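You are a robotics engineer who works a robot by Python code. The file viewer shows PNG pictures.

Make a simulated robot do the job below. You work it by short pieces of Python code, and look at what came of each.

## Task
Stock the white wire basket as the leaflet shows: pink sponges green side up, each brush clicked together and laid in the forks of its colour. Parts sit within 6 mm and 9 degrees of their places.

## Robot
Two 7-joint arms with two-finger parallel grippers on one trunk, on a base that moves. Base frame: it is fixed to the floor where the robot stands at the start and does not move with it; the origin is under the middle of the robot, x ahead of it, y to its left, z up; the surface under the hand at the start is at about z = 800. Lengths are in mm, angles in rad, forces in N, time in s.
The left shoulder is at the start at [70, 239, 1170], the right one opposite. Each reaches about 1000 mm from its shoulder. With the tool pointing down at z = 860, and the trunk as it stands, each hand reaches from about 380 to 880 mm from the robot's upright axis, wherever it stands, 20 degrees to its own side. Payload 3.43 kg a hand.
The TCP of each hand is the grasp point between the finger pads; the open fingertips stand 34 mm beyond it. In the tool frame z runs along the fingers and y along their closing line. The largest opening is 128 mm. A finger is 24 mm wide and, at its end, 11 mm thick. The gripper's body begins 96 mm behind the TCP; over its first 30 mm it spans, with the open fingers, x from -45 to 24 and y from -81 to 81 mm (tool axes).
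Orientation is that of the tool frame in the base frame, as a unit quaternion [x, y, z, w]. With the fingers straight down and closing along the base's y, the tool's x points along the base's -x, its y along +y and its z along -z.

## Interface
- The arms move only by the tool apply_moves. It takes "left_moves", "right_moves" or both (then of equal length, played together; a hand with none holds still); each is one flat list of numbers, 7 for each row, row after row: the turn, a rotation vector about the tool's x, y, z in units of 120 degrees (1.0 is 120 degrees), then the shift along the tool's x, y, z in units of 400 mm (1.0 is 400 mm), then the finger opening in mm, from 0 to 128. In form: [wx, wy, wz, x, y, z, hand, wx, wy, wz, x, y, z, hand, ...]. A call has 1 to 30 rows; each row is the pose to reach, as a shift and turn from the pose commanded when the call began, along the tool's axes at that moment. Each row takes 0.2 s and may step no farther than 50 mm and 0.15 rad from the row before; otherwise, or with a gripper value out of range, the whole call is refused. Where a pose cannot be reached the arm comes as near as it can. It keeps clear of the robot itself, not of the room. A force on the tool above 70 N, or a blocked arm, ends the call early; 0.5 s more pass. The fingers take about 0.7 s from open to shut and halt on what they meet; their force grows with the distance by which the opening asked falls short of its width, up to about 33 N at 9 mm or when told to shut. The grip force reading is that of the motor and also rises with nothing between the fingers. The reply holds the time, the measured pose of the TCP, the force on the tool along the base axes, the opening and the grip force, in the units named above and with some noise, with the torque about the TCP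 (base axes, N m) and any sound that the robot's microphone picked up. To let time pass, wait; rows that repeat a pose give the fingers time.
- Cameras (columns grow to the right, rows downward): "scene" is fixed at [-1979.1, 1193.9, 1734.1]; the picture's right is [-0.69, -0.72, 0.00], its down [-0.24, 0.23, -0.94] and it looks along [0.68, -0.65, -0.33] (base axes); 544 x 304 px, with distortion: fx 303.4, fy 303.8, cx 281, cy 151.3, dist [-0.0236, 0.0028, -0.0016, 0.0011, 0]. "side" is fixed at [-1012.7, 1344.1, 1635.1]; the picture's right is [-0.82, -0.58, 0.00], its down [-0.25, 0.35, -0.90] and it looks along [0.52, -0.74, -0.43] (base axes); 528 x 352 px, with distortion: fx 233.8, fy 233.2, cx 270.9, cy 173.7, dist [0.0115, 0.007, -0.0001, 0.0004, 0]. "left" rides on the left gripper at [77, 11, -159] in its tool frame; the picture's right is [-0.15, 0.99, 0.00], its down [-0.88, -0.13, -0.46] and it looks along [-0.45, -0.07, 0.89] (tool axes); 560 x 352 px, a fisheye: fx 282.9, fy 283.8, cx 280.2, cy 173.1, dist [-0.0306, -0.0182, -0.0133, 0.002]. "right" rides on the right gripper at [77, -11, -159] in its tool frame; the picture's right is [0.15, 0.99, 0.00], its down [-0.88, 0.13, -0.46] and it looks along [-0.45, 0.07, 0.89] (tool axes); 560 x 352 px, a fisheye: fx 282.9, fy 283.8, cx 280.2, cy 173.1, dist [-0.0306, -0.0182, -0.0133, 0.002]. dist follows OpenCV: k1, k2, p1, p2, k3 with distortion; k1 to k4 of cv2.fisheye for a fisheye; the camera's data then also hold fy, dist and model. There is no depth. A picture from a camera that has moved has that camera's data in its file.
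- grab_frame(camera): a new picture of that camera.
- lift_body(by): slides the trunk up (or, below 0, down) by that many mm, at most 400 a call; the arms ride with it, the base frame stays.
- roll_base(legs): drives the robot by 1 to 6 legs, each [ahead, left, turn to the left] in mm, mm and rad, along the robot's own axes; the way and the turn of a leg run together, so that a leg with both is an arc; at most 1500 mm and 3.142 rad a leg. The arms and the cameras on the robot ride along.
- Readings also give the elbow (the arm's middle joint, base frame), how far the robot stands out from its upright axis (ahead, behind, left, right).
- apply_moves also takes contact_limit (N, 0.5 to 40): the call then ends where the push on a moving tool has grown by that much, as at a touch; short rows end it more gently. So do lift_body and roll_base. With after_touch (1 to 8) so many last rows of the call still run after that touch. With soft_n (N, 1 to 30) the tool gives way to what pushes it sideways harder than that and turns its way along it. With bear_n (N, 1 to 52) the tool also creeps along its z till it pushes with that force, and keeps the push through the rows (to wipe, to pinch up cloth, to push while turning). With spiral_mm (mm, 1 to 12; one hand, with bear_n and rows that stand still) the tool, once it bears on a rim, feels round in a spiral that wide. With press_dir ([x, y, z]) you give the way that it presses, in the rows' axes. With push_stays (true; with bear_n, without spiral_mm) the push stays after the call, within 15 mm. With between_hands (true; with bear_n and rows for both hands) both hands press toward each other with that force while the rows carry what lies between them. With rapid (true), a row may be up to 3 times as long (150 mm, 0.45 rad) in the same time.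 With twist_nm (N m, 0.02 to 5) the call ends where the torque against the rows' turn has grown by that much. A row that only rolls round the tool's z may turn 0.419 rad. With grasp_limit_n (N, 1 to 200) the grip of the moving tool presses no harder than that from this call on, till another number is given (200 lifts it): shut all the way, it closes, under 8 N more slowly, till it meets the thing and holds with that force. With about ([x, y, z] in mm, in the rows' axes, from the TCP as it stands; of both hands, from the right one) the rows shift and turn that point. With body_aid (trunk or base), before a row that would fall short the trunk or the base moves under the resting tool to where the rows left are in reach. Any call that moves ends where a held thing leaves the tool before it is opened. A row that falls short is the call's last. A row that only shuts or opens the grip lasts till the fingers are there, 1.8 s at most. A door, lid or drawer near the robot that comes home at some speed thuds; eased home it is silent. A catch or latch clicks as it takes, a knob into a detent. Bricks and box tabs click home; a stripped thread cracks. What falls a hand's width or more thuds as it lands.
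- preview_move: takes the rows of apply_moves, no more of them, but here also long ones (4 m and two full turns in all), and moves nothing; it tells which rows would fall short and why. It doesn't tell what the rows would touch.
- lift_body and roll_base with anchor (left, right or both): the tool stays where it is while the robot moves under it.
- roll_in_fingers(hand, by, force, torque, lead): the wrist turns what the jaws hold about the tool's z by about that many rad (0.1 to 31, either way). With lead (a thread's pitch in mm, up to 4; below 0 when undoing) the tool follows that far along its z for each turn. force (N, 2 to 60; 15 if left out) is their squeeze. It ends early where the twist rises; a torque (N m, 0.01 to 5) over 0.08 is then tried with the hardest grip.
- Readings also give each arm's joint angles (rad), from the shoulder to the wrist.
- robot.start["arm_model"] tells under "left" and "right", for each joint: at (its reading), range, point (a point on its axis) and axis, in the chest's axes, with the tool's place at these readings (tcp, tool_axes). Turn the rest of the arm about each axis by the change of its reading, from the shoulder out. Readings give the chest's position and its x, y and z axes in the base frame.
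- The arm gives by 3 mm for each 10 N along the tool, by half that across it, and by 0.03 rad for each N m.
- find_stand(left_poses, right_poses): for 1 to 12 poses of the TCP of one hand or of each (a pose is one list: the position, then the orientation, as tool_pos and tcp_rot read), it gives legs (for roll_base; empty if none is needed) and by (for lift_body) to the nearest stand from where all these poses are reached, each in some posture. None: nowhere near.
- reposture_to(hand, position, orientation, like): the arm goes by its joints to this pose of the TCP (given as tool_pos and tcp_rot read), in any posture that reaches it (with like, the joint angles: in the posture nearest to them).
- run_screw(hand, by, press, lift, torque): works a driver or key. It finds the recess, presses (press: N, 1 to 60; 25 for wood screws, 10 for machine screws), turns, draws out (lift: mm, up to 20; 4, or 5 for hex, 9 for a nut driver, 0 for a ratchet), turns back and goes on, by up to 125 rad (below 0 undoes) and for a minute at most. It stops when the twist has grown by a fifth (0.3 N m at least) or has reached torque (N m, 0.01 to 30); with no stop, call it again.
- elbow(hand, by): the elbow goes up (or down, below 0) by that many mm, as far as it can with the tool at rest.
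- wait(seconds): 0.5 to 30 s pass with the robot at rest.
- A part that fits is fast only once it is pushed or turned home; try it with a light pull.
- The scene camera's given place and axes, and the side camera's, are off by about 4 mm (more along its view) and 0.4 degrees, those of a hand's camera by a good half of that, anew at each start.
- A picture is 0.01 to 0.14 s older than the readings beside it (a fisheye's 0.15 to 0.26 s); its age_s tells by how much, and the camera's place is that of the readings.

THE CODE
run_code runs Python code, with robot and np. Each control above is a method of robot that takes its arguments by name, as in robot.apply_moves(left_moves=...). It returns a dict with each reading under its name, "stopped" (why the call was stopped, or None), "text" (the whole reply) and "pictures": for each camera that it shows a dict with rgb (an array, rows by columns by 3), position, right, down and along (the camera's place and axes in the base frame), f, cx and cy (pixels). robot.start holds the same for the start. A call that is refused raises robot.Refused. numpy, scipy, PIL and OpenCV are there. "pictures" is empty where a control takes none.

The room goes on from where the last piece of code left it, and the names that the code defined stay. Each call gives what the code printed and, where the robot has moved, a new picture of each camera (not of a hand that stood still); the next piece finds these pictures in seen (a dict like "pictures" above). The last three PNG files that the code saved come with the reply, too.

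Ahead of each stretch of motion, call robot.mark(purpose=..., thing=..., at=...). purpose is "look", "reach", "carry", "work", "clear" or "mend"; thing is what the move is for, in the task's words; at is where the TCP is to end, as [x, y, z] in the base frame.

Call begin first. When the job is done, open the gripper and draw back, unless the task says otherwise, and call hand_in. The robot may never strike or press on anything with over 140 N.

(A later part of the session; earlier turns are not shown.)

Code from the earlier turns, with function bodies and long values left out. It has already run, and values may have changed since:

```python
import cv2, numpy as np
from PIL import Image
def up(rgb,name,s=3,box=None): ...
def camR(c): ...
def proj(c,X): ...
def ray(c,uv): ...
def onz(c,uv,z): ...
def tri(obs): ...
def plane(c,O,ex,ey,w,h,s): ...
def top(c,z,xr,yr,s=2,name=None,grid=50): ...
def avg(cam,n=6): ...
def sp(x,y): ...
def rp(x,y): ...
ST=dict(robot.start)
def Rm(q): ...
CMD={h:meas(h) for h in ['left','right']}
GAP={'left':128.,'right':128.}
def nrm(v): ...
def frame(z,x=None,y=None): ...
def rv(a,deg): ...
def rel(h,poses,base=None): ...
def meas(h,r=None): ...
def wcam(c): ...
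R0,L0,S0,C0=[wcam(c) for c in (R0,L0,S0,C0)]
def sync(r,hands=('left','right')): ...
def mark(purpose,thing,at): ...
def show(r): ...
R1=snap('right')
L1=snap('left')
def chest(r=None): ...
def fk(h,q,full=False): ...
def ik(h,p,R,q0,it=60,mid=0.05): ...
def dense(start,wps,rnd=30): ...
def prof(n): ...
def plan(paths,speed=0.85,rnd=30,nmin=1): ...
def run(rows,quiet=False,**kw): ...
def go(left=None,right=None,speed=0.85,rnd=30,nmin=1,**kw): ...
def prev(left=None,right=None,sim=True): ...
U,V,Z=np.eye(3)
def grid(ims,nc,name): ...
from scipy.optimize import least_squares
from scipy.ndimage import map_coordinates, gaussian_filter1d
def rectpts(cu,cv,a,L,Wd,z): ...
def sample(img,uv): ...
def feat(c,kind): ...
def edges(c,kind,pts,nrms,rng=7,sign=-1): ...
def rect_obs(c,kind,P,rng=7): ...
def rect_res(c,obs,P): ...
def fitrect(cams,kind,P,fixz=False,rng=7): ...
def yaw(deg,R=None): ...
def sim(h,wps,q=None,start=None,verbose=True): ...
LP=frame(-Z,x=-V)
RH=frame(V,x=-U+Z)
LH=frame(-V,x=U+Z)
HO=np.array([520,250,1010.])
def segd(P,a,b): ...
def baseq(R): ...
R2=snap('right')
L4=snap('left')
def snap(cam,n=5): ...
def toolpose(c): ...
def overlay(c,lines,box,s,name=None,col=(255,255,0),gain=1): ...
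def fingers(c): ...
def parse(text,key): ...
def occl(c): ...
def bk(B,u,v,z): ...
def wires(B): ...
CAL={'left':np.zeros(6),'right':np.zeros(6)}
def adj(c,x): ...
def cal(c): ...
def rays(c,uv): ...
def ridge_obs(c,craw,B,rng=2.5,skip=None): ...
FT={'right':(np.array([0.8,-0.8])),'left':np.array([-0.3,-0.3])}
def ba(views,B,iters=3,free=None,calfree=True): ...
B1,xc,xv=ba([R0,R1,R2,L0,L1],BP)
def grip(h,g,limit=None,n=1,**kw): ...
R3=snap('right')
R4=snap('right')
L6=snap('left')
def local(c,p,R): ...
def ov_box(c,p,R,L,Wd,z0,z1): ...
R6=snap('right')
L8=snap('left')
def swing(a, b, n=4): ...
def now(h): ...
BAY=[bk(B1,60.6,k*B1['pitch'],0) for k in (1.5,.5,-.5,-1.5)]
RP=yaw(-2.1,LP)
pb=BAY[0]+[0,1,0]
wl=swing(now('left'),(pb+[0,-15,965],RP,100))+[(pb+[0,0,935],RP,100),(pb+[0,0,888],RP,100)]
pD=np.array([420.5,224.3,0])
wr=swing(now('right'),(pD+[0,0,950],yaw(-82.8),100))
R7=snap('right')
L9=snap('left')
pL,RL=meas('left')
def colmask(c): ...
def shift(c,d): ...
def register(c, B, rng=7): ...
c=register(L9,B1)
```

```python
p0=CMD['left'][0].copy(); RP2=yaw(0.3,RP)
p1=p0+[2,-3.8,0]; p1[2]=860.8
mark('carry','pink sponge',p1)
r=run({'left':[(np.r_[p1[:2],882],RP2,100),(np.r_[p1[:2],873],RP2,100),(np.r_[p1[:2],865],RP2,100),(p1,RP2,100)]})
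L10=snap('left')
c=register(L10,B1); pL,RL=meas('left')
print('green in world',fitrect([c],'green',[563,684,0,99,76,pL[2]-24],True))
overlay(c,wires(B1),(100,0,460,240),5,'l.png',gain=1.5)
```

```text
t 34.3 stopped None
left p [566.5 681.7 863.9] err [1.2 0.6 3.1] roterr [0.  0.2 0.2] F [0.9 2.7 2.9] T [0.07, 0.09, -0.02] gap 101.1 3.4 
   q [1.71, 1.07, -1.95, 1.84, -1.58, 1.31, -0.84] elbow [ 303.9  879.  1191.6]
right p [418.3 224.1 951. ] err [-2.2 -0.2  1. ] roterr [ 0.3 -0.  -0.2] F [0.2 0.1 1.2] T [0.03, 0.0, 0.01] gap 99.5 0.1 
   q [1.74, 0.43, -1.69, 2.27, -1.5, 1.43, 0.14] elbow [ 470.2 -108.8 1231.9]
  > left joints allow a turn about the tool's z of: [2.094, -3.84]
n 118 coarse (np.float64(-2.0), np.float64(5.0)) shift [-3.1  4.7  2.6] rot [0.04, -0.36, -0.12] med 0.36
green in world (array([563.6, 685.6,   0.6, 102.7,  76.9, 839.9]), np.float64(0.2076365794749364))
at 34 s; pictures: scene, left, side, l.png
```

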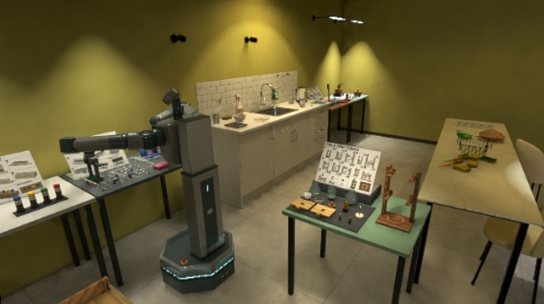

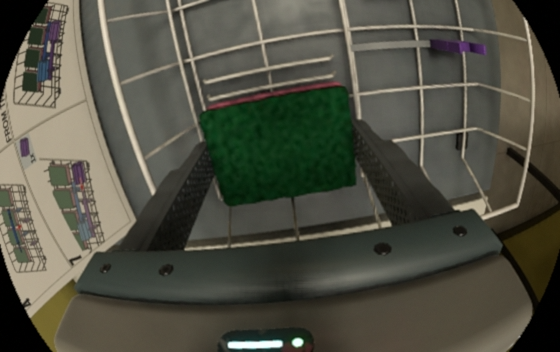

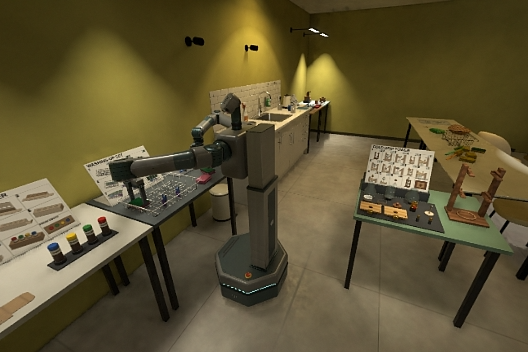

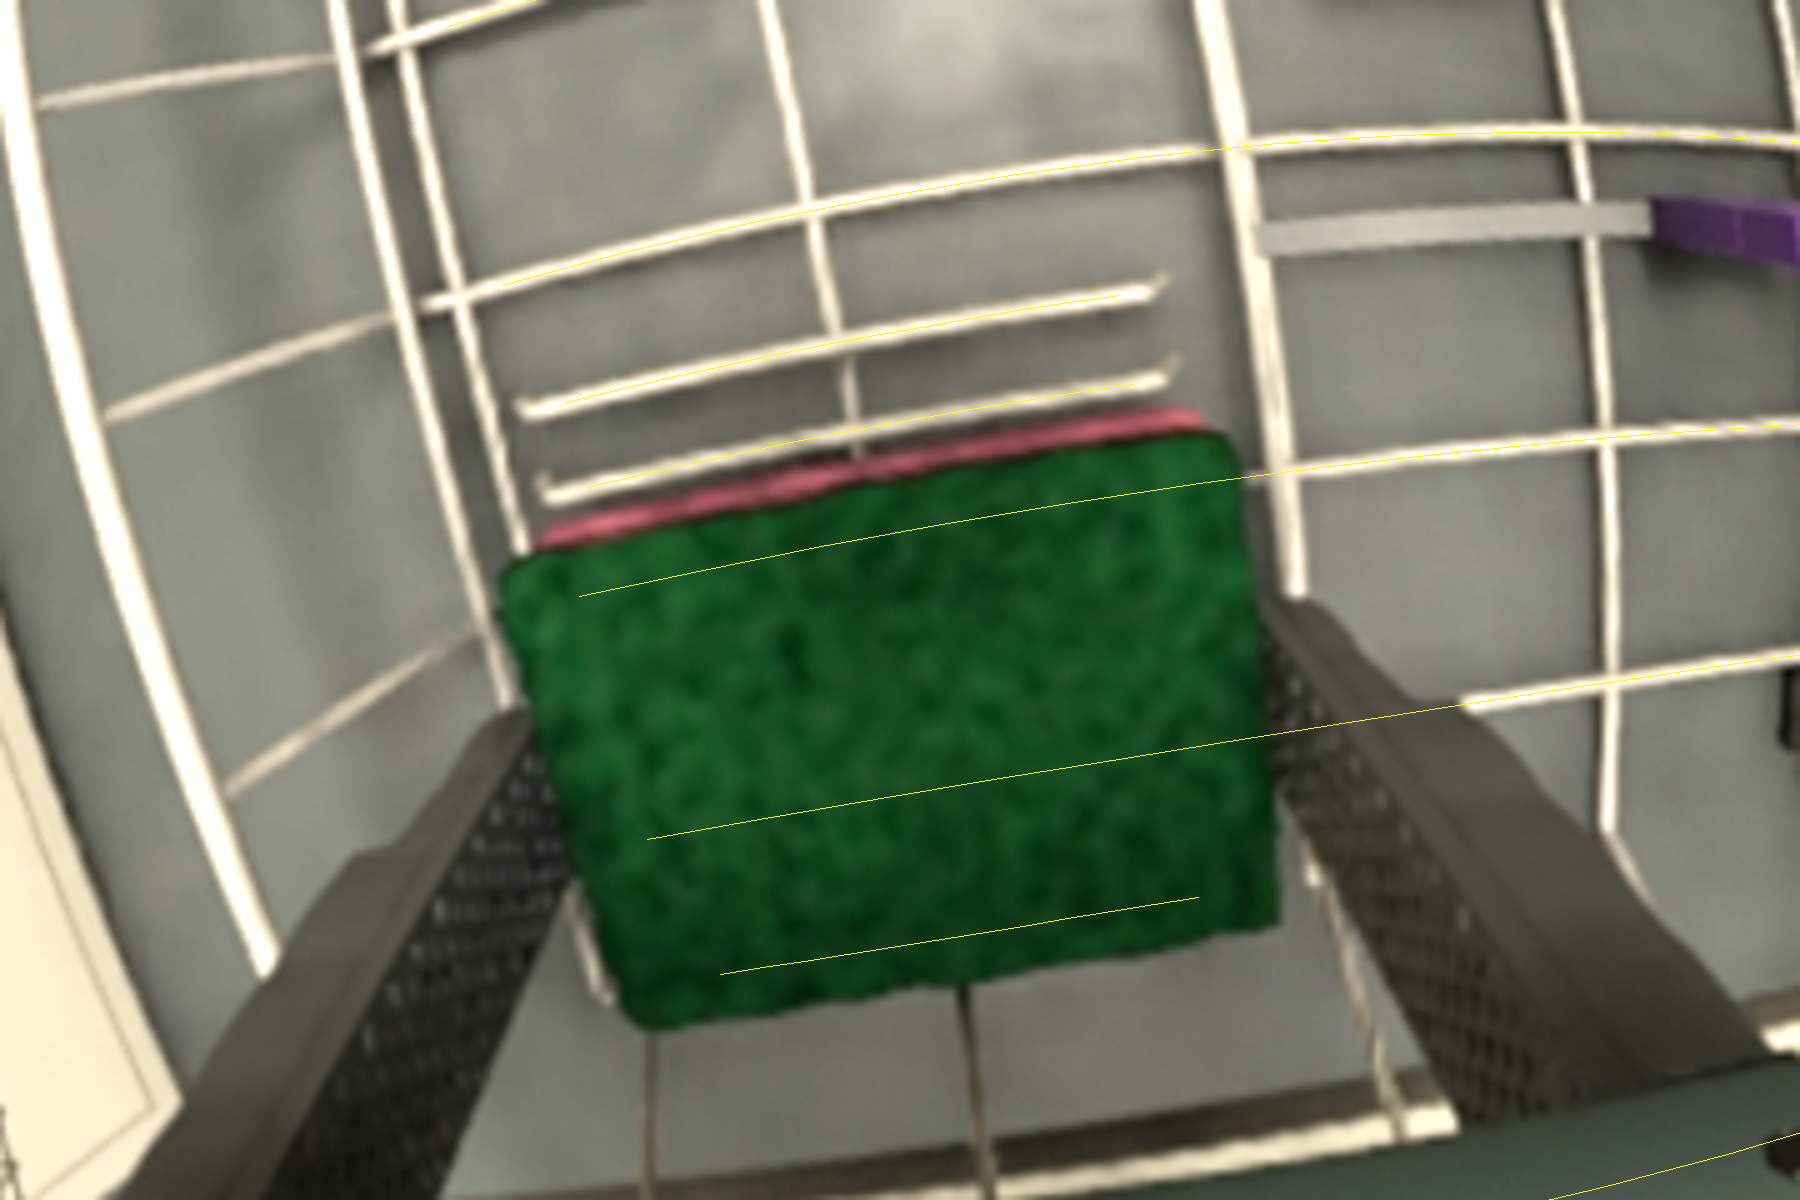

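```python
def ba2(views,B,x0=None,iters=3,sv=(2.,.15)):
    keys=[k for k in B if k not in('ud0','ud1')]
    xv=np.zeros((len(views),6)) if x0 is None else np.array(x0,float); xc=np.r_[CAL['left'],CAL['right']]; B=dict(B)
    def cams(xc,xv): return [adj(adj(c,xc[:6] if c['hand']=='left' else xc[6:]),xv[i]) for i,c in enumerate(views)]
    for it in range(iters):
        O=[ridge_obs(c,v,B,2.5,colmask(v)) for c,v in zip(cams(xc,xv),views)]
        b0=np.array([B[k] for k in keys])
        def f(x):
            Bx=dict(B); Bx.update(zip(keys,x[:len(keys)])); xc=x[len(keys):len(keys)+12]; xv=x[len(keys)+12:].reshape(-1,6)
            Wl=np.array(wires(Bx)); res=[]
            for c,(idx,rr) in zip(cams(xc,xv),O):
                if len(idx)==0: continue
                n=np.cross(Wl[idx,0]-c['position'],Wl[idx,1]-c['position']); n/=np.linalg.norm(n,axis=1)[:,None]
                e=((rr@camR(c).T)*n).sum(1)*283/0.5
                res.append(np.sign(e)*np.sqrt(2*(np.sqrt(1+e**2)-1)))
            res+= [xc/np.tile([2,2,2,.22,.22,.22],2),(xv/np.repeat(sv,3)).ravel(),(x[:len(keys)]-b0)*.05,[(Bx['m0']+Bx['m1'])*10]]
            for h,xx in(('left',xc[:6]),('right',xc[6:])):
                c=L4 if h=='left' else R2; p,R=toolpose(c); X=p+R@[0,0,34]
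                res.append((proj(adj(c,xx),X)-proj(c,X)-FT[h])/0.7)
            return np.concatenate(res)
        s=least_squares(f,np.r_[b0,xc,xv.ravel()],max_nfev=6); x=s.x
        B.update(zip(keys,x[:len(keys)])); xc=x[len(keys):len(keys)+12]; xv=x[len(keys)+12:].reshape(-1,6)
        print(it,[len(o[0]) for o in O],'med',np.median(abs(s.fun)).round(2))
    print({k:round(float(v),1) for k,v in B.items()}); print(np.round(xc,2).tolist())
    for c,x in zip(views,xv): print(c['hand'],toolpose(c)[0].round(),'shift',camR(c)@x[:3],'rot',np.round(camR(c)@x[3:],2).tolist())
    return B,xc,xv
views=[R0,R1,R2,R3,R4,R6,R7,L0,L1,L6,L9,L10]
x0=[register(v,B1,5)['x'] for v in views]
B2,xc2,xv2=ba2(views,B1,x0)
```

```text
n 215 coarse (np.float64(0.0), np.float64(1.0)) shift [-0.5 -0.2  0.8] rot [-0.1, 0.03, -0.12] med 0.19
n 348 coarse (np.float64(0.0), np.float64(-1.0)) shift [-0.3 -2.   0.1] rot [-0.05, 0.08, 0.1] med 0.22
n 236 coarse (np.float64(0.0), np.float64(0.0)) shift [-0.7  1.8 -1. ] rot [-0.07, -0.07, 0.02] med 0.19
n 124 coarse (np.float64(-1.0), np.float64(-1.0)) shift [-1.5 -0.2  1. ] rot [0.05, -0.23, -0.08] med 0.21
n 114 coarse (np.float64(-2.0), np.float64(-5.0)) shift [-0.9 -2.7 -1.7] rot [-0.01, -0.2, -0.0] med 0.24
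n 127 coarse (np.float64(1.0), np.float64(-2.0)) shift [ 0.8 -1.  -0.7] rot [0.02, 0.02, 0.09] med 0.22
n 79 coarse (np.float64(-1.0), np.float64(-1.0)) shift [-0.9 -1.8 -1. ] rot [0.13, 0.17, -0.0] med 0.2
n 425 coarse (np.float64(1.0), np.float64(0.0)) shift [ 1.4  0.9 -0.4] rot [-0.06, -0.13, -0.09] med 0.18
n 216 coarse (np.float64(-1.0), np.float64(0.0)) shift [-0.9 -1.   0.5] rot [0.01, 0.1, 0.12] med 0.2
n 25 coarse (np.float64(-4.0), np.float64(2.0)) shift [-3.2  1.4  2.3] rot [0.07, -0.01, -0.17] med 0.11
n 124 coarse (np.float64(-1.0), np.float64(5.0)) shift [-2.3  4.8 -0.4] rot [-0.05, -0.32, -0.16] med 0.28
n 118 coarse (np.float64(-2.0), np.float64(5.0)) shift [-3.1  4.7  2.6] rot [0.04, -0.36, -0.12] med 0.36
0 [215, 348, 236, 124, 114, 127, 79, 425, 216, 25, 124, 118] med 0.19
1 [219, 346, 230, 124, 116, 126, 83, 424, 218, 24, 122, 111] med 0.2
2 [214, 343, 231, 124, 118, 127, 82, 425, 213, 26, 119, 110] med 0.2
{'uc': 504.4, 'vc': 538.2, 'ph': 0.4, 'zf': 808.8, 'zg': 807.7, 'zd': 823.8, 'zr': 871.4, 'd1': 6.5, 'pitch': 96.1, 'fw': 22.0, 'r0': 0.3, 'r1': 121.1, 'g0': -111.7, 'g1': -61.9, 'g2': -4.3, 'g3': 61.6, 'g4': 117.3, 'm0': -149.4, 'm1': 149.4, 'mv': 222.4, 'ud0': 20.0, 'ud1': 100.0}
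[0.89, 0.23, 2.28, -0.06, -0.17, 0.12, -0.61, 0.25, -0.76, -0.18, -0.0, 0.09]
right [ 439.  -57. 1171.] shift [0.3 0.7 0.5] rot [-0.01, -0.09, 0.09]
right [ 442.  315. 1171.] shift [ 0.6 -1.8 -0.2] rot [0.11, -0.03, -0.07]
right [551. 231. 954.] shift [ 0.   1.7 -0.8] rot [0.02, -0.06, -0.06]
right [553. 232. 842.] shift [-0.6  0.2  0.4] rot [-0.09, 0.0, -0.02]
right [ 521.  249. 1013.] shift [-0.7 -2.4 -1.5] rot [-0.13, 0.02, 0.03]
right [ 519.  204. 1011.] shift [ 1.1 -0.2 -0.4] rot [0.04, 0.02, -0.06]
right [419. 223. 952.] shift [ 0.3 -1.3 -0.3] rot [0.09, -0.04, 0.06]
left [ 457.  453. 1111.] shift [ 1.8  0.1 -0.8] rot [-0.12, -0.06, 0.01]
left [ 357.  817. 1110.] shift [-0.1 -2.2  0.1] rot [0.13, -0.05, -0.09]
left [ 521.  401. 1008.] shift [-1.8 -0.5  1.2] rot [-0.04, 0.08, 0.02]
left [564. 685. 888.] shift [-0.1  3.  -0.6] rot [0.04, -0.07, -0.01]
left [566. 682. 863.] shift [-0.7  2.7  2.3] rot [0.02, -0.01, -0.06]
at 34 s; pictures: none, as the robot has not moved
```

```python
B1=B2; CAL['left']=xc2[:6];CAL['right']=xc2[6:]
BAY=[bk(B1,60.7,k*B1['pitch'],0) for k in (1.5,.5,-.5,-1.5)]; print(BAY)
def release_rows(h,gs,ups):
    p,R=CMD[h]
    return [(p+[0,0,0.7*(i+1)],R,g) for i,g in enumerate(gs)]+[(p+[0,0,z],R,gs[-1]) for z in ups]
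lr=release_rows('left',[108,116,120],[12,35,62,75])
pg=np.array([422.7,225.3,839]); RD=yaw(-83)
p0=CMD['right'][0]
rr=[(p0+(pg-p0)*s,RD,98) for s in prof(7)[0]]
mark('clear','pink sponge',lr[-1][0])
r=run({'left':lr,'right':rr})
L11=snap('left'); c=register(L11,B1)
print('green in world',fitrect([c],'green',[563,684,0,112,75,837],True)); print(fitrect([c],'green',[563,684,0,112,75,840],True))
overlay(c,wires(B1),(100,0,460,240),5,'l.png',gain=1.5)
```

```text
[array([564.2, 682.7,   0. ]), array([564.8, 586.6,   0. ]), array([565.4, 490.5,   0. ]), array([566. , 394.4,   0. ])]
t 36.2 stopped None
left p [566.5 683.4 936. ] err [1.1 2.2 0.2] roterr [-0.1  0.3  0.2] F [-0.8 -0.3 -0.9] T [-0.02, 0.01, 0.0] gap 119.7 0.1 
   q [1.83, 1.09, -1.91, 1.85, -1.48, 1.44, -0.86] elbow [ 297.5  881.8 1217. ]
right p [419.6 225.8 838.8] err [-3.1  0.5 -0.2] roterr [ 0.2 -0.  -0. ] F [ 0.4 -0.7  0.8] T [-0.01, 0.02, 0.03] gap 97.7 0.0 
   q [1.55, 0.4, -1.84, 2.23, -1.77, 1.36, 0.16] elbow [ 473.8 -103.3 1153.8]
  > left joints allow a turn about the tool's z of: [2.094, -3.84]
  > right joints allow a turn about the tool's z of: [2.967, -3.142]
n 119 coarse (np.float64(0.0), np.float64(3.0)) shift [-1.2  3.4 -3. ] rot [0.02, -0.17, -0.19] med 0.21
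green in world (array([565.5, 683.9,   0.2, 113. ,  76. , 837. ]), np.float64(0.20654774127318376))
(array([565.3, 683.1,   0.4, 111.6,  75.1, 840. ]), np.float64(0.17727906017685058))
at 36 s; pictures: scene, right, left, side, l.png
```

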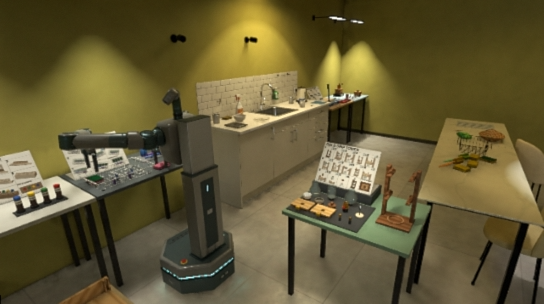

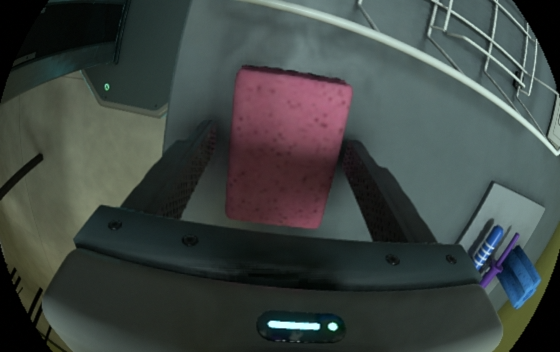

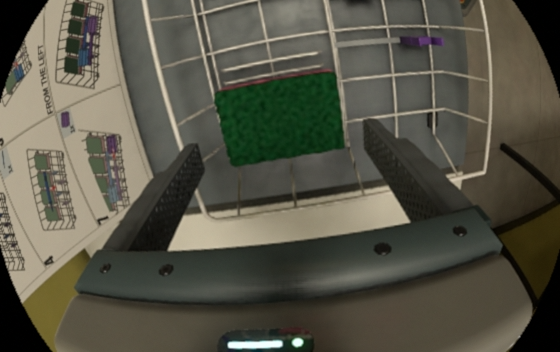

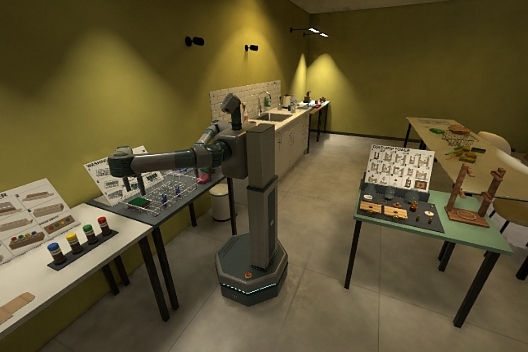

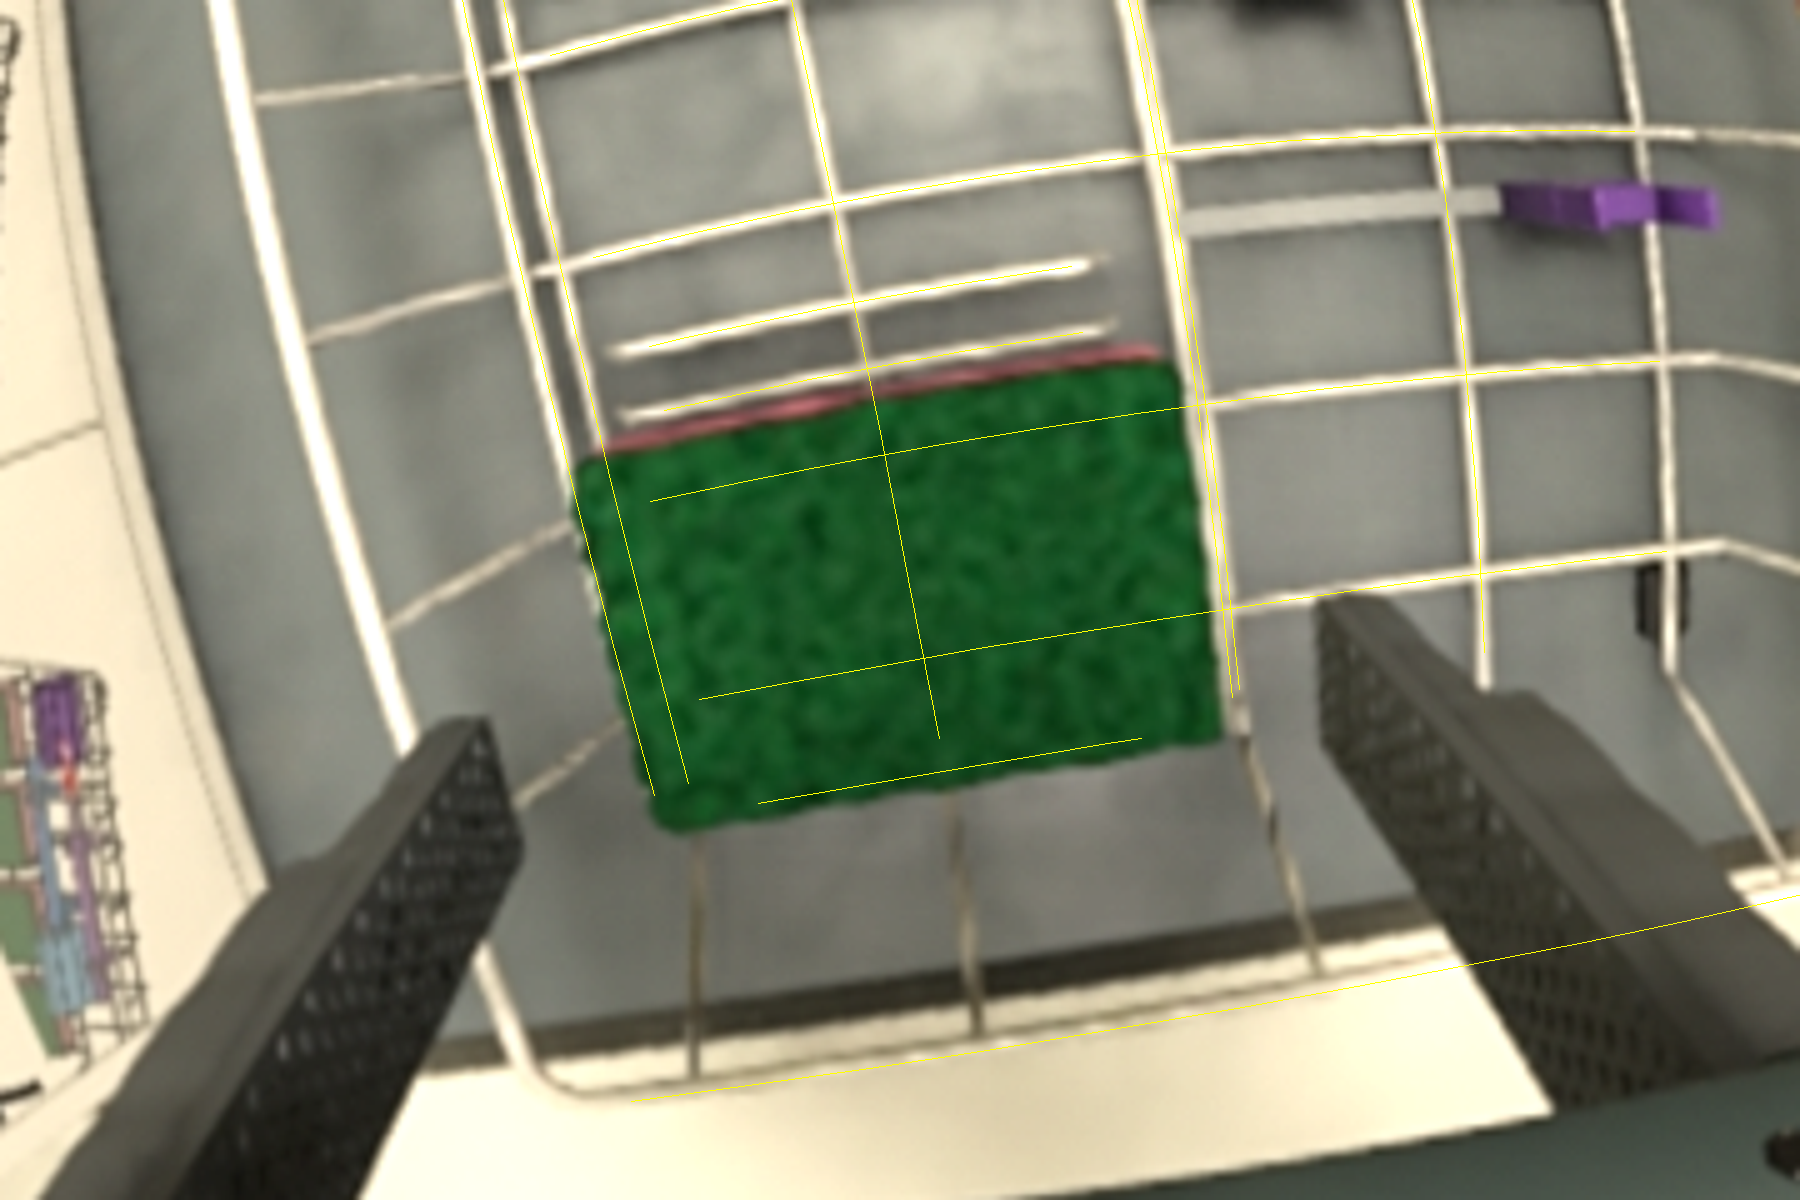

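```python
mark('reach','pink sponge',pg)
r=grip('right',66,quiet=True); print(r['right_finger_gap'],r['right_grasp_force']); zpick=meas('right')[0][2]; print(zpick)
WL=HO+[0,115,0]
def to_handover(Rg,g=66):
    p=CMD['right'][0]
    a=(p+[0,0,65],Rg,g)
    wr=[a]+swing(a,(HO,RH,g))
    wl=swing(now('left'),(WL+[0,45,0],LH,128))+[(WL,LH,128)]
    mark('carry','pink sponge',HO)
    r=go(left=wl,right=wr,rnd=50,speed=0.8)
    Rr=snap('right');Ll=snap('left'); pR,RR=meas('right')
    print('green',fitrect([local(cal(Ll),pR,RR)],'green',[0,0,0,113,66,zpick-800],True))
    print('pink',fitrect([local(cal(Rr),pR,RR)],'pinkc',[0,0,0,114,66,zpick-828],True))
    return Rr,Ll
R8,L12=to_handover(RD)
```

```text
66.3 2.2
838.1999999999999
t 37.7 stopped stopped in row 2 (right hand): the held thing left the tool; the commanded pose is now the measured one
left p [566.9 683.5 935.6] err [ 46.9 318.5 -74.4] roterr [ 84.2 -36.3 -36.6] F [ 0.6  0.3 -0.1] T [-0.01, 0.02, 0.01] gap 124.1 0.0 
   q [1.83, 1.09, -1.91, 1.85, -1.48, 1.44, -0.86] elbow [ 297.5  881.8 1217. ]
right p [420.4 225.  838.7] err [ -99.6  -25.  -171.3] roterr [-86.3  29.8 -29.7] F [-1.  0. -1.] T [0.0, -0.03, -0.02] gap 65.6 0.9 
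   q [1.55, 0.4, -1.84, 2.23, -1.76, 1.36, 0.16] elbow [ 473.8 -103.3 1153.8]
  > left joints allow a turn about the tool's z of: [2.094, -3.84]
  > right joints allow a turn about the tool's z of: [2.967, -3.142]
  > stopped in row 2 (right hand): the held thing left the tool; the commanded pose is now the measured one
green (array([560. , 195.1, 120.1,  -2.2,   2.7,  38.2]), np.float64(2.4225066397320916e-12))
pink (array([  0.5,  -0.7,  -0.2, 114.6,  64.6,  10.2]), np.float64(0.20640601257072433))
at 38 s; pictures: scene, right, left, side
```

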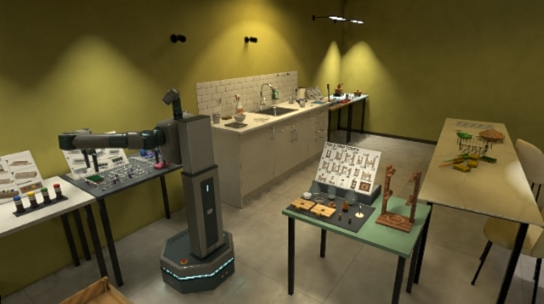

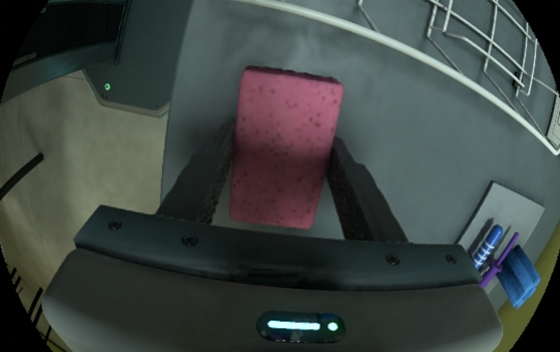

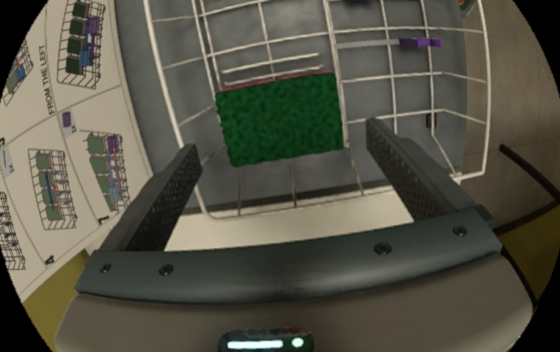

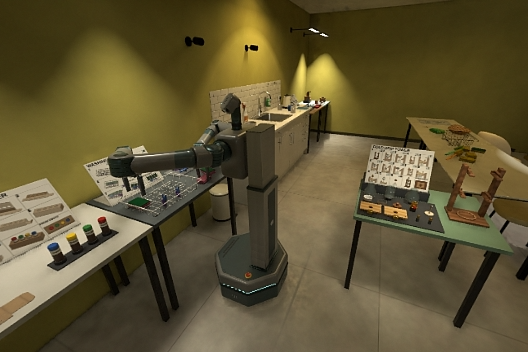

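```python
mark('reach','pink sponge',CMD['right'][0])
r=grip('right',61,n=2,quiet=True); print(r['right_finger_gap'],r['right_grasp_force'],r['stopped']); zpick=meas('right')[0][2]; print(zpick)
R8,L12=to_handover(CMD['right'][1],61)
```

```text
62.0 2.3 None
838.4999999999999
t 42.2 stopped None
left p [ 519.   362.9 1009.6] err [-1.  -2.1 -0.4] roterr [ 0.1 -0.   0.2] F [-0.4 -0.1 -0.6] T [0.02, -0.01, 0.03] gap 128.0 0.1 
   q [1.16, 1.0, -1.48, 1.98, -0.08, 0.59, -1.05] elbow [ 309.1  862.  1070.4]
right p [ 520.4  250.  1009.8] err [ 0.4 -0.  -0.2] roterr [ 0.1 -0.2 -0.1] F [ 0.1  0.3 -0.5] T [-0.02, -0.03, 0.02] gap 61.4 1.6 
   q [0.77, 0.79, -0.94, 2.0, -0.79, 0.62, -1.99] elbow [ 306.3 -245.2  956.1]
  > left joints allow a turn about the tool's z of: [2.967, -4.887]
  > right joints allow a turn about the tool's z of: [6.283, -1.396]
green (array([ -0.7,   0.4,   0.3, 113.1,  61. ,  38.5]), np.float64(0.30329397264996416))
pink (array([  2.5,   0.9,   0.1, 113.8,  59.8,  10.5]), np.float64(0.141712863028161))
at 42 s; pictures: scene, right, left, side
```

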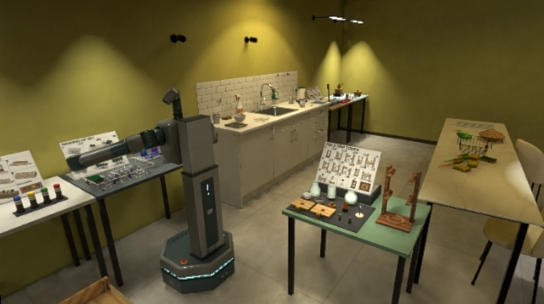

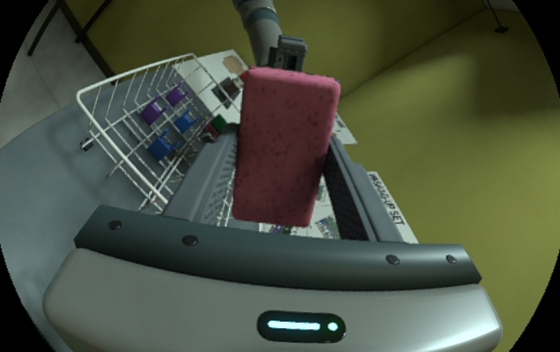

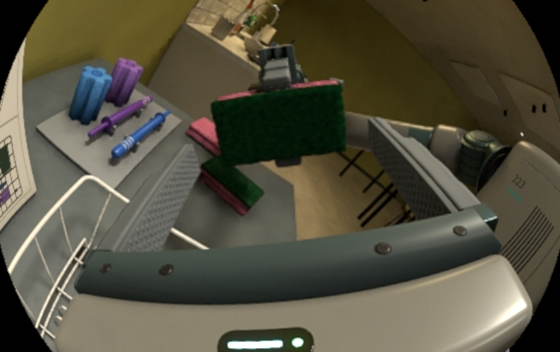

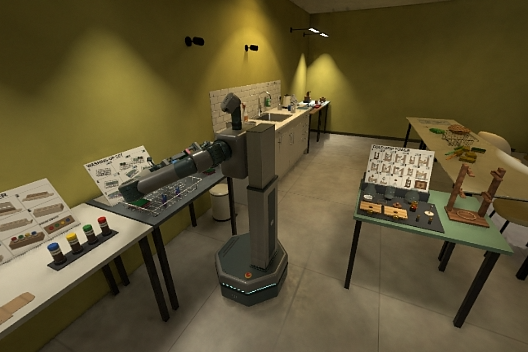

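```python
def handover(zgreen,xoff=0.,gl=101):
    pR,RR=meas('right'); e=meas('left')[0]-CMD['left'][0]
    pLg=pR+RR@np.array([xoff,0,zgreen+20.5])-0.5*e
    mark('reach','pink sponge',pLg)
    rows=plan({'left':[(pLg,LH,128)]},speed=0.5)
    rows['left']+=[(pLg,LH,gl)]
    r=run(rows,quiet=True); print('left grip',r['left_finger_gap'],r['left_grasp_force'],r['right_finger_gap'],r['right_grasp_force'],r['stopped'])
    if r['stopped'] or r['left_finger_gap']>gl+6: return
    mark('clear','pink sponge',HO-[0,45,0])
    r=run({'right':[(HO,RH,74),(HO,RH,90),(HO,RH,100),(HO-[0,15,0],RH,100),(HO-[0,35,0],RH,100),(HO-[0,45,0],RH,100)]})
    Rr=snap('right');Ll=snap('left'); pL,RL=meas('left')
    g=fitrect([local(cal(Ll),*toolpose(Ll))],'green',[0,0,90,gl,76,21.5],True); print('green',g)
    k=fitrect([local(cal(Rr),pL,RL)],'pinkc',[0,0,90,gl+2,76,50],True); print('pink',k)
    return Rr,Ll,g[0],k[0]
R9,L13,gg,kk=handover(38.5,0.5)
```

```text
left grip 105.1 14.5 65.2 14.3 None
t 45.6 stopped stopped in row 5 (left hand): the held thing left the tool; the commanded pose is now the measured one
left p [ 521.1  308.9 1010.6] err [ 0.4 -1.1  0.2] roterr [0.1 0.1 0.1] F [ 0.4  0.1 -0.3] T [-0.03, 0.02, -0.01] gap 100.9 0.2 
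   q [1.17, 0.89, -1.49, 2.0, -0.11, 0.46, -1.02] elbow [ 343.   830.8 1058.3]
right p [ 520.4  250.4 1010.2] err [ 0.4 45.4  0.2] roterr [ 0.1  0.1 -0. ] F [0.2 0.3 1. ] T [-0.03, 0.02, 0.0] gap 100.3 0.0 
   q [0.77, 0.79, -0.93, 2.0, -0.8, 0.62, -1.98] elbow [ 307.2 -244.3  955. ]
  > right joints allow a turn about the tool's z of: [6.283, -1.396]
  > stopped in row 5 (left hand): the held thing left the tool; the commanded pose is now the measured one
green (array([  1.8,   1.7,  90.2, 100.2,  74.7,  21.5]), np.float64(0.5396006451456614))
pink (array([ -0.7,   6. ,  90.2, 101.2,  71.9,  50. ]), np.float64(0.1946920123716609))
at 46 s; pictures: scene, right, left, side
```

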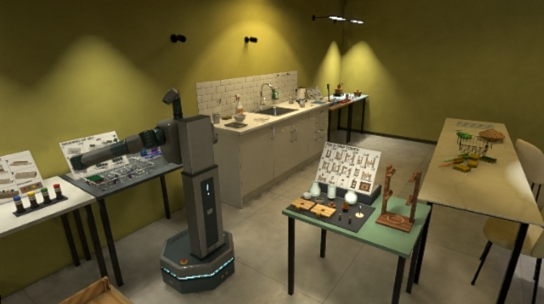

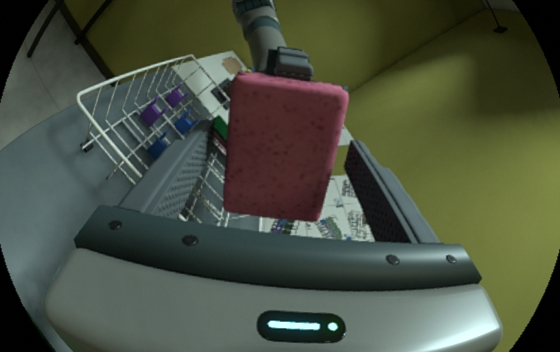

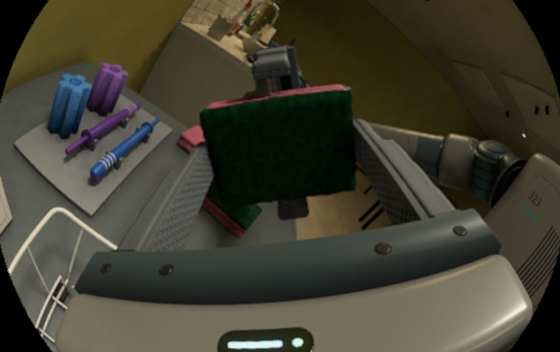

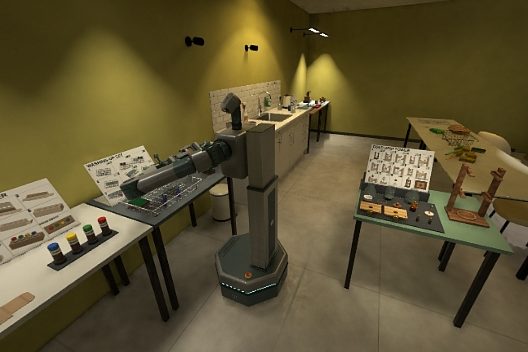

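```python
sync(ST); GAP['right']=100; GAP['left']=101
def to_bay(k,ang,xoff,nextp,nextR,nextg=100,bias=np.array([0.8,-3.,0])):
    RP=yaw(ang-90+0.4,LP); pb=BAY[k]+[0,xoff,0]+bias
    a=(CMD['left'][0]+[0,30,0],CMD['left'][1],GAP['left'])
    wl=[a]+swing(a,(pb+[0,0,975],RP,GAP['left']))+[(pb+[0,0,940],RP,GAP['left']),(pb+[0,0,886],RP,GAP['left'])]
    b=(CMD['right'][0]-[0,45,0],CMD['right'][1],100)
    wr=[b]+swing(b,(nextp,nextR,nextg))
    prev(left=wl,right=wr,sim=False)
    mark('carry','pink sponge',pb+[0,0,863])
    return go(left=wl,right=wr,speed=0.75)
pA=np.array([556,-44,0])
r=to_bay(1,90.2,1.0,pA+[0,0,950],yaw(-10.2))
R10=snap('right');L14=snap('left')
def inbay(Lc,k):
    c=register(Lc,B1); pL,RL=meas('left')
    g=fitrect([local(cal(Lc),*toolpose(Lc))],'green',[0,0,90,101,76,22],True)[0]; print('in hand',g)
    zt=toolpose(Lc)[0][2]+(c['position']-cal(Lc)['position'])[2]
    w=fitrect([c],'green',[*BAY[k][:2],0,100,76,zt-22],True)[0]; print('green in world',w,'bay',BAY[k],'tool z',zt)
    overlay(c,wires(B1),(100,0,460,240),5,'l.png',gain=1.5); return w
w=inbay(L14,1)
print(fitrect([local(cal(R10),*toolpose(R10))],'pinkc',[0,0,0,112,75,meas('right')[0][2]-828],True))
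```

```text
18 rows: every row is in reach
t 50.4 stopped None
left p [565.9 583.2 887.8] err [ 0.3 -1.4  1.8] roterr [-0.  -0.2 -0. ] F [-0.1  0.3 -0.7] T [0.01, -0.0, 0.0] gap 100.9 0.2 
   q [1.89, 0.87, -2.15, 1.92, -1.49, 1.18, -0.58] elbow [ 359.8  825.8 1248.1]
right p [552.9 -44.8 950.4] err [-3.1 -0.8  0.4] roterr [ 0.1 -0.2 -0.3] F [-0.8 -0.2  0.8] T [-0.01, -0.01, -0.04] gap 100.3 0.1 
   q [1.4, 0.98, -1.28, 1.96, -1.61, 1.73, -2.0] elbow [ 329.5 -298.7 1135.8]
  > left joints allow a turn about the tool's z of: [2.269, -3.665]
  > right joints allow a turn about the tool's z of: [4.887, -0.873]
n 122 coarse (np.float64(0.0), np.float64(3.0)) shift [-0.2  2.9 -0.3] rot [-0.08, -0.06, -0.08] med 0.2
in hand [  0.6   1.1  90.4 101.5  77.2  22. ]
green in world [565.8 586.4   0.5 101.6  77.  863.4] bay [564.8 586.6   0. ] tool z 885.3645800031633
(array([  1.3,  -0.9,  -0.6, 111.4,  73.9, 122.4]), np.float64(0.15555008951302796))
at 50 s; pictures: scene, right, left, side, l.png
```

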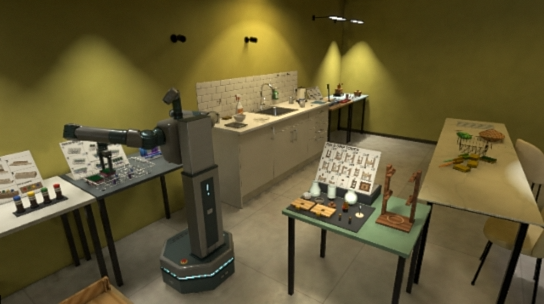

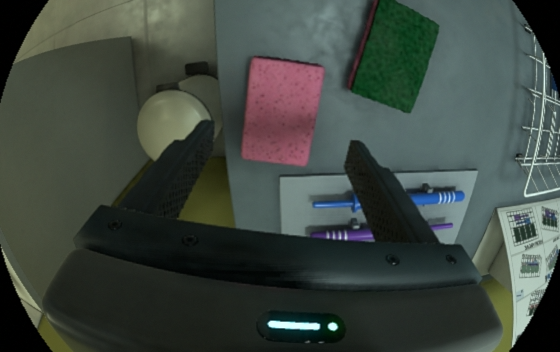

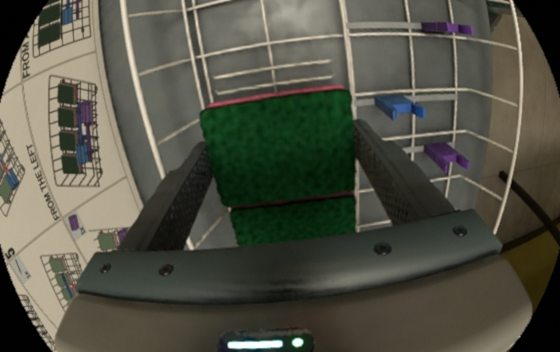

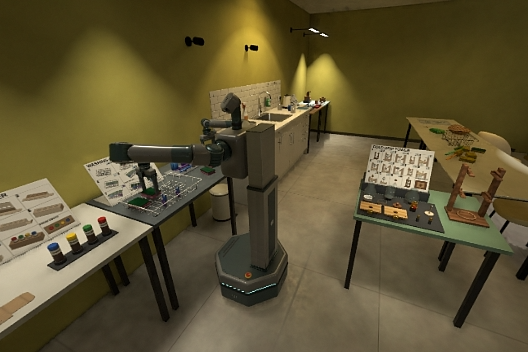

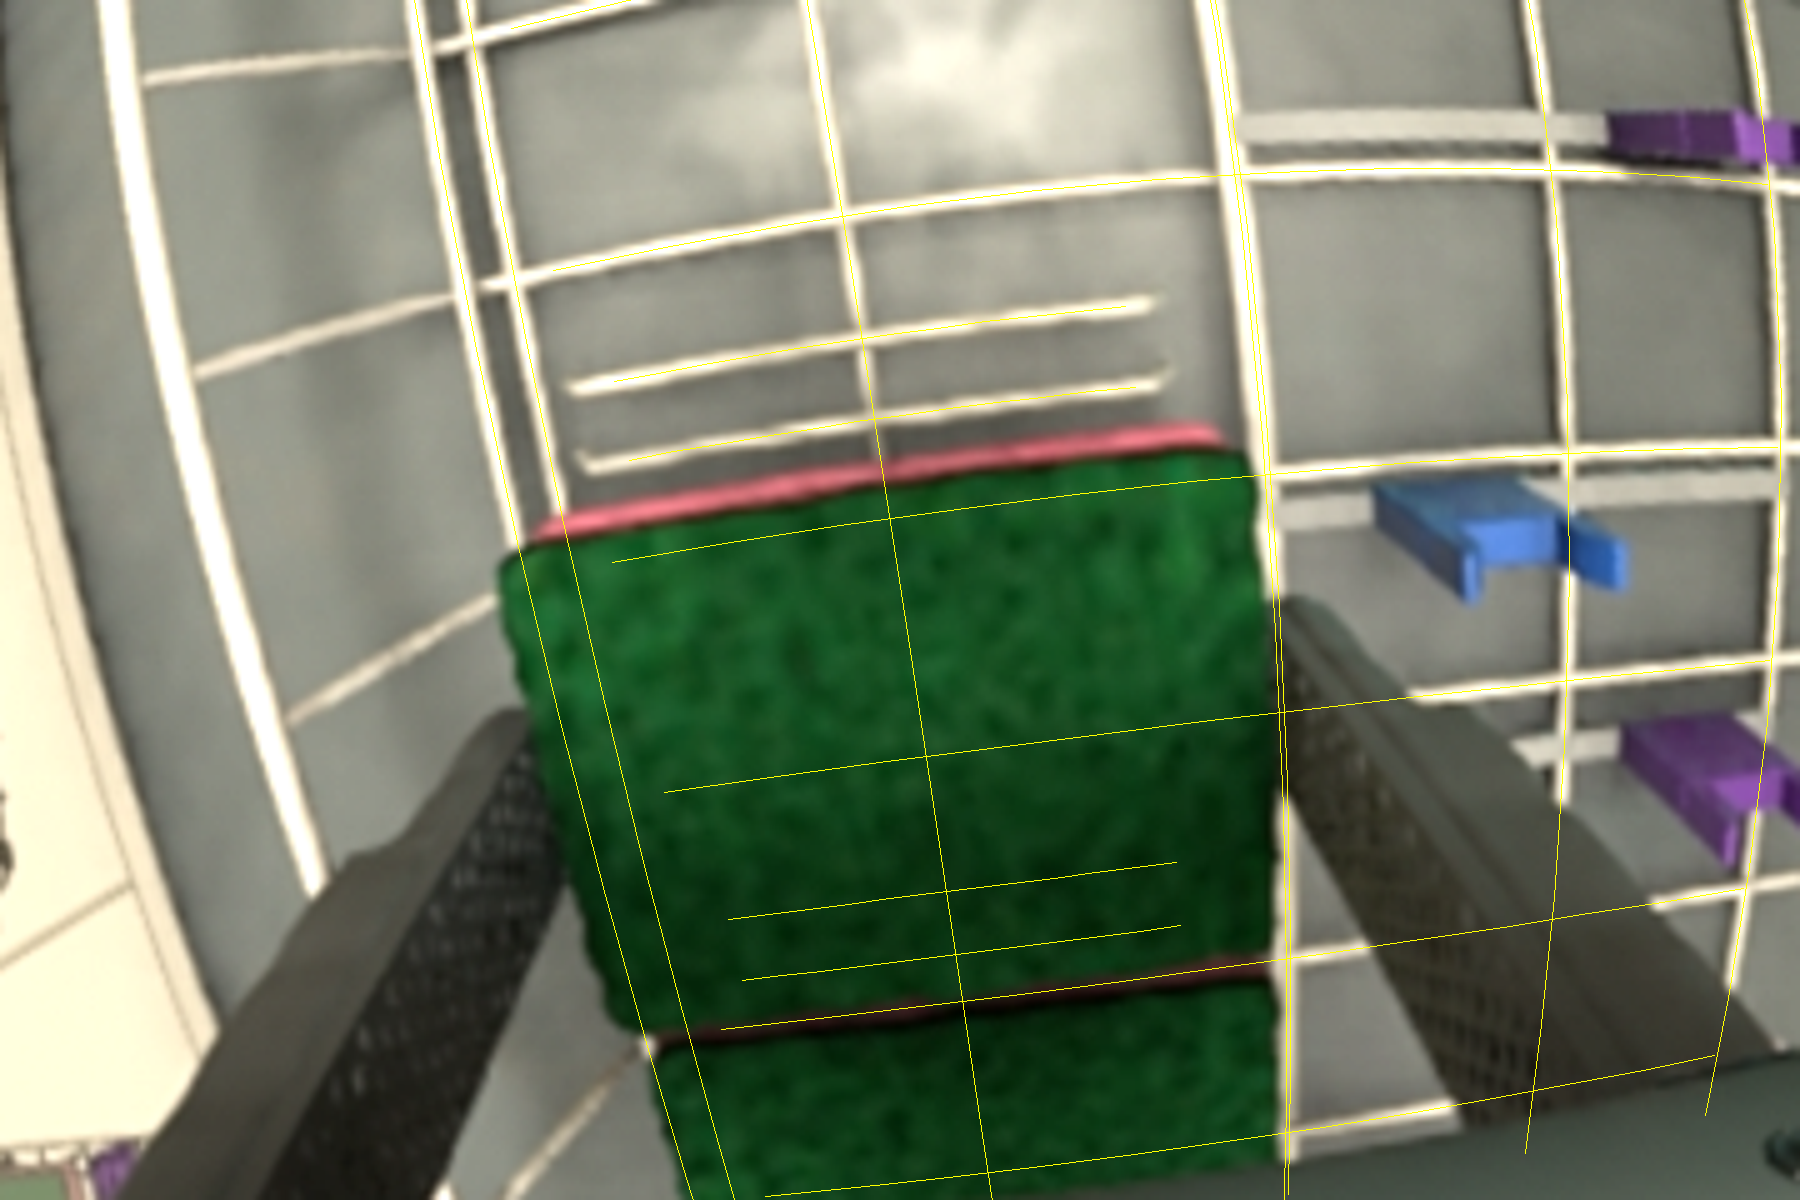

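```python
VW={n:register(globals()[n],B1) for n in ['R2','R3','R4','R6','R8','L0','L9','L14','R1']}
FK={'b1':[-36.5,33],'b2':[-36.5,-87],'p1':[-88,83],'p2':[-88,-37]}
FG=dict(w=14.5,wi=10.5,t=4,z0=810,z1=840,z2=856)
def forklines(B,k,G=FG):
    u,v=FK[k]; o=[]
    for s in (-1,1):
        y=v+s*G['t']
        o.append([bk(B,u+a,y,z) for a,z in [(-G['w'],G['z0']),(-G['w'],G['z2']),(-G['wi'],G['z2']),(-G['wi'],G['z1']),(G['wi'],G['z1']),(G['wi'],G['z2']),(G['w'],G['z2']),(G['w'],G['z0'])]])
    return o
def forkgrid(names,name):
    ims=[]
    for n in names:
        c=VW[n]
        for k in FK:
            uv=proj(c,bk(B1,*FK[k],836)); 
            if not(0<uv[0]<560 and 0<uv[1]<352): ims.append(Image.new('RGB',(10,10))); continue
            x,y=int(uv[0]),int(uv[1]); ims.append(overlay(c,forklines(B1,k),(x-34,y-22,x+34,y+22),7,gain=1.5))
    grid(ims,4,name)
forkgrid(['R2','R3','R4','L14','L0'],'g3.png')
```

```text
n 230 coarse (np.float64(1.0), np.float64(1.0)) shift [ 0.   1.7 -0.9] rot [-0.06, -0.02, 0.05] med 0.19
n 126 coarse (np.float64(0.0), np.float64(0.0)) shift [-0.8  0.2  0.6] rot [0.01, -0.14, -0.03] med 0.18
n 117 coarse (np.float64(-1.0), np.float64(-7.0)) shift [-0.5 -2.5 -1.2] rot [-0.05, -0.14, -0.03] med 0.24
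n 128 coarse (np.float64(2.0), np.float64(-1.0)) shift [ 1.2 -0.5 -0.5] rot [-0.02, 0.06, 0.1] med 0.22
n 112 coarse (np.float64(0.0), np.float64(-6.0)) shift [ 0.7 -1.4  0.3] rot [-0.09, -0.31, -0.15] med 0.22
n 429 coarse (np.float64(2.0), np.float64(-1.0)) shift [ 1.8  0.4 -0.7] rot [-0.1, -0.1, -0.05] med 0.19
n 123 coarse (np.float64(0.0), np.float64(3.0)) shift [-0.2  3.  -0.5] rot [-0.04, -0.08, -0.02] med 0.21
n 122 coarse (np.float64(0.0), np.float64(3.0)) shift [-0.2  2.9 -0.3] rot [-0.08, -0.06, -0.08] med 0.2
n 349 coarse (np.float64(1.0), np.float64(-1.0)) shift [ 0.1 -2.3 -0.7] rot [-0.11, 0.1, 0.13] med 0.22
at 50 s; pictures: g3.png
```

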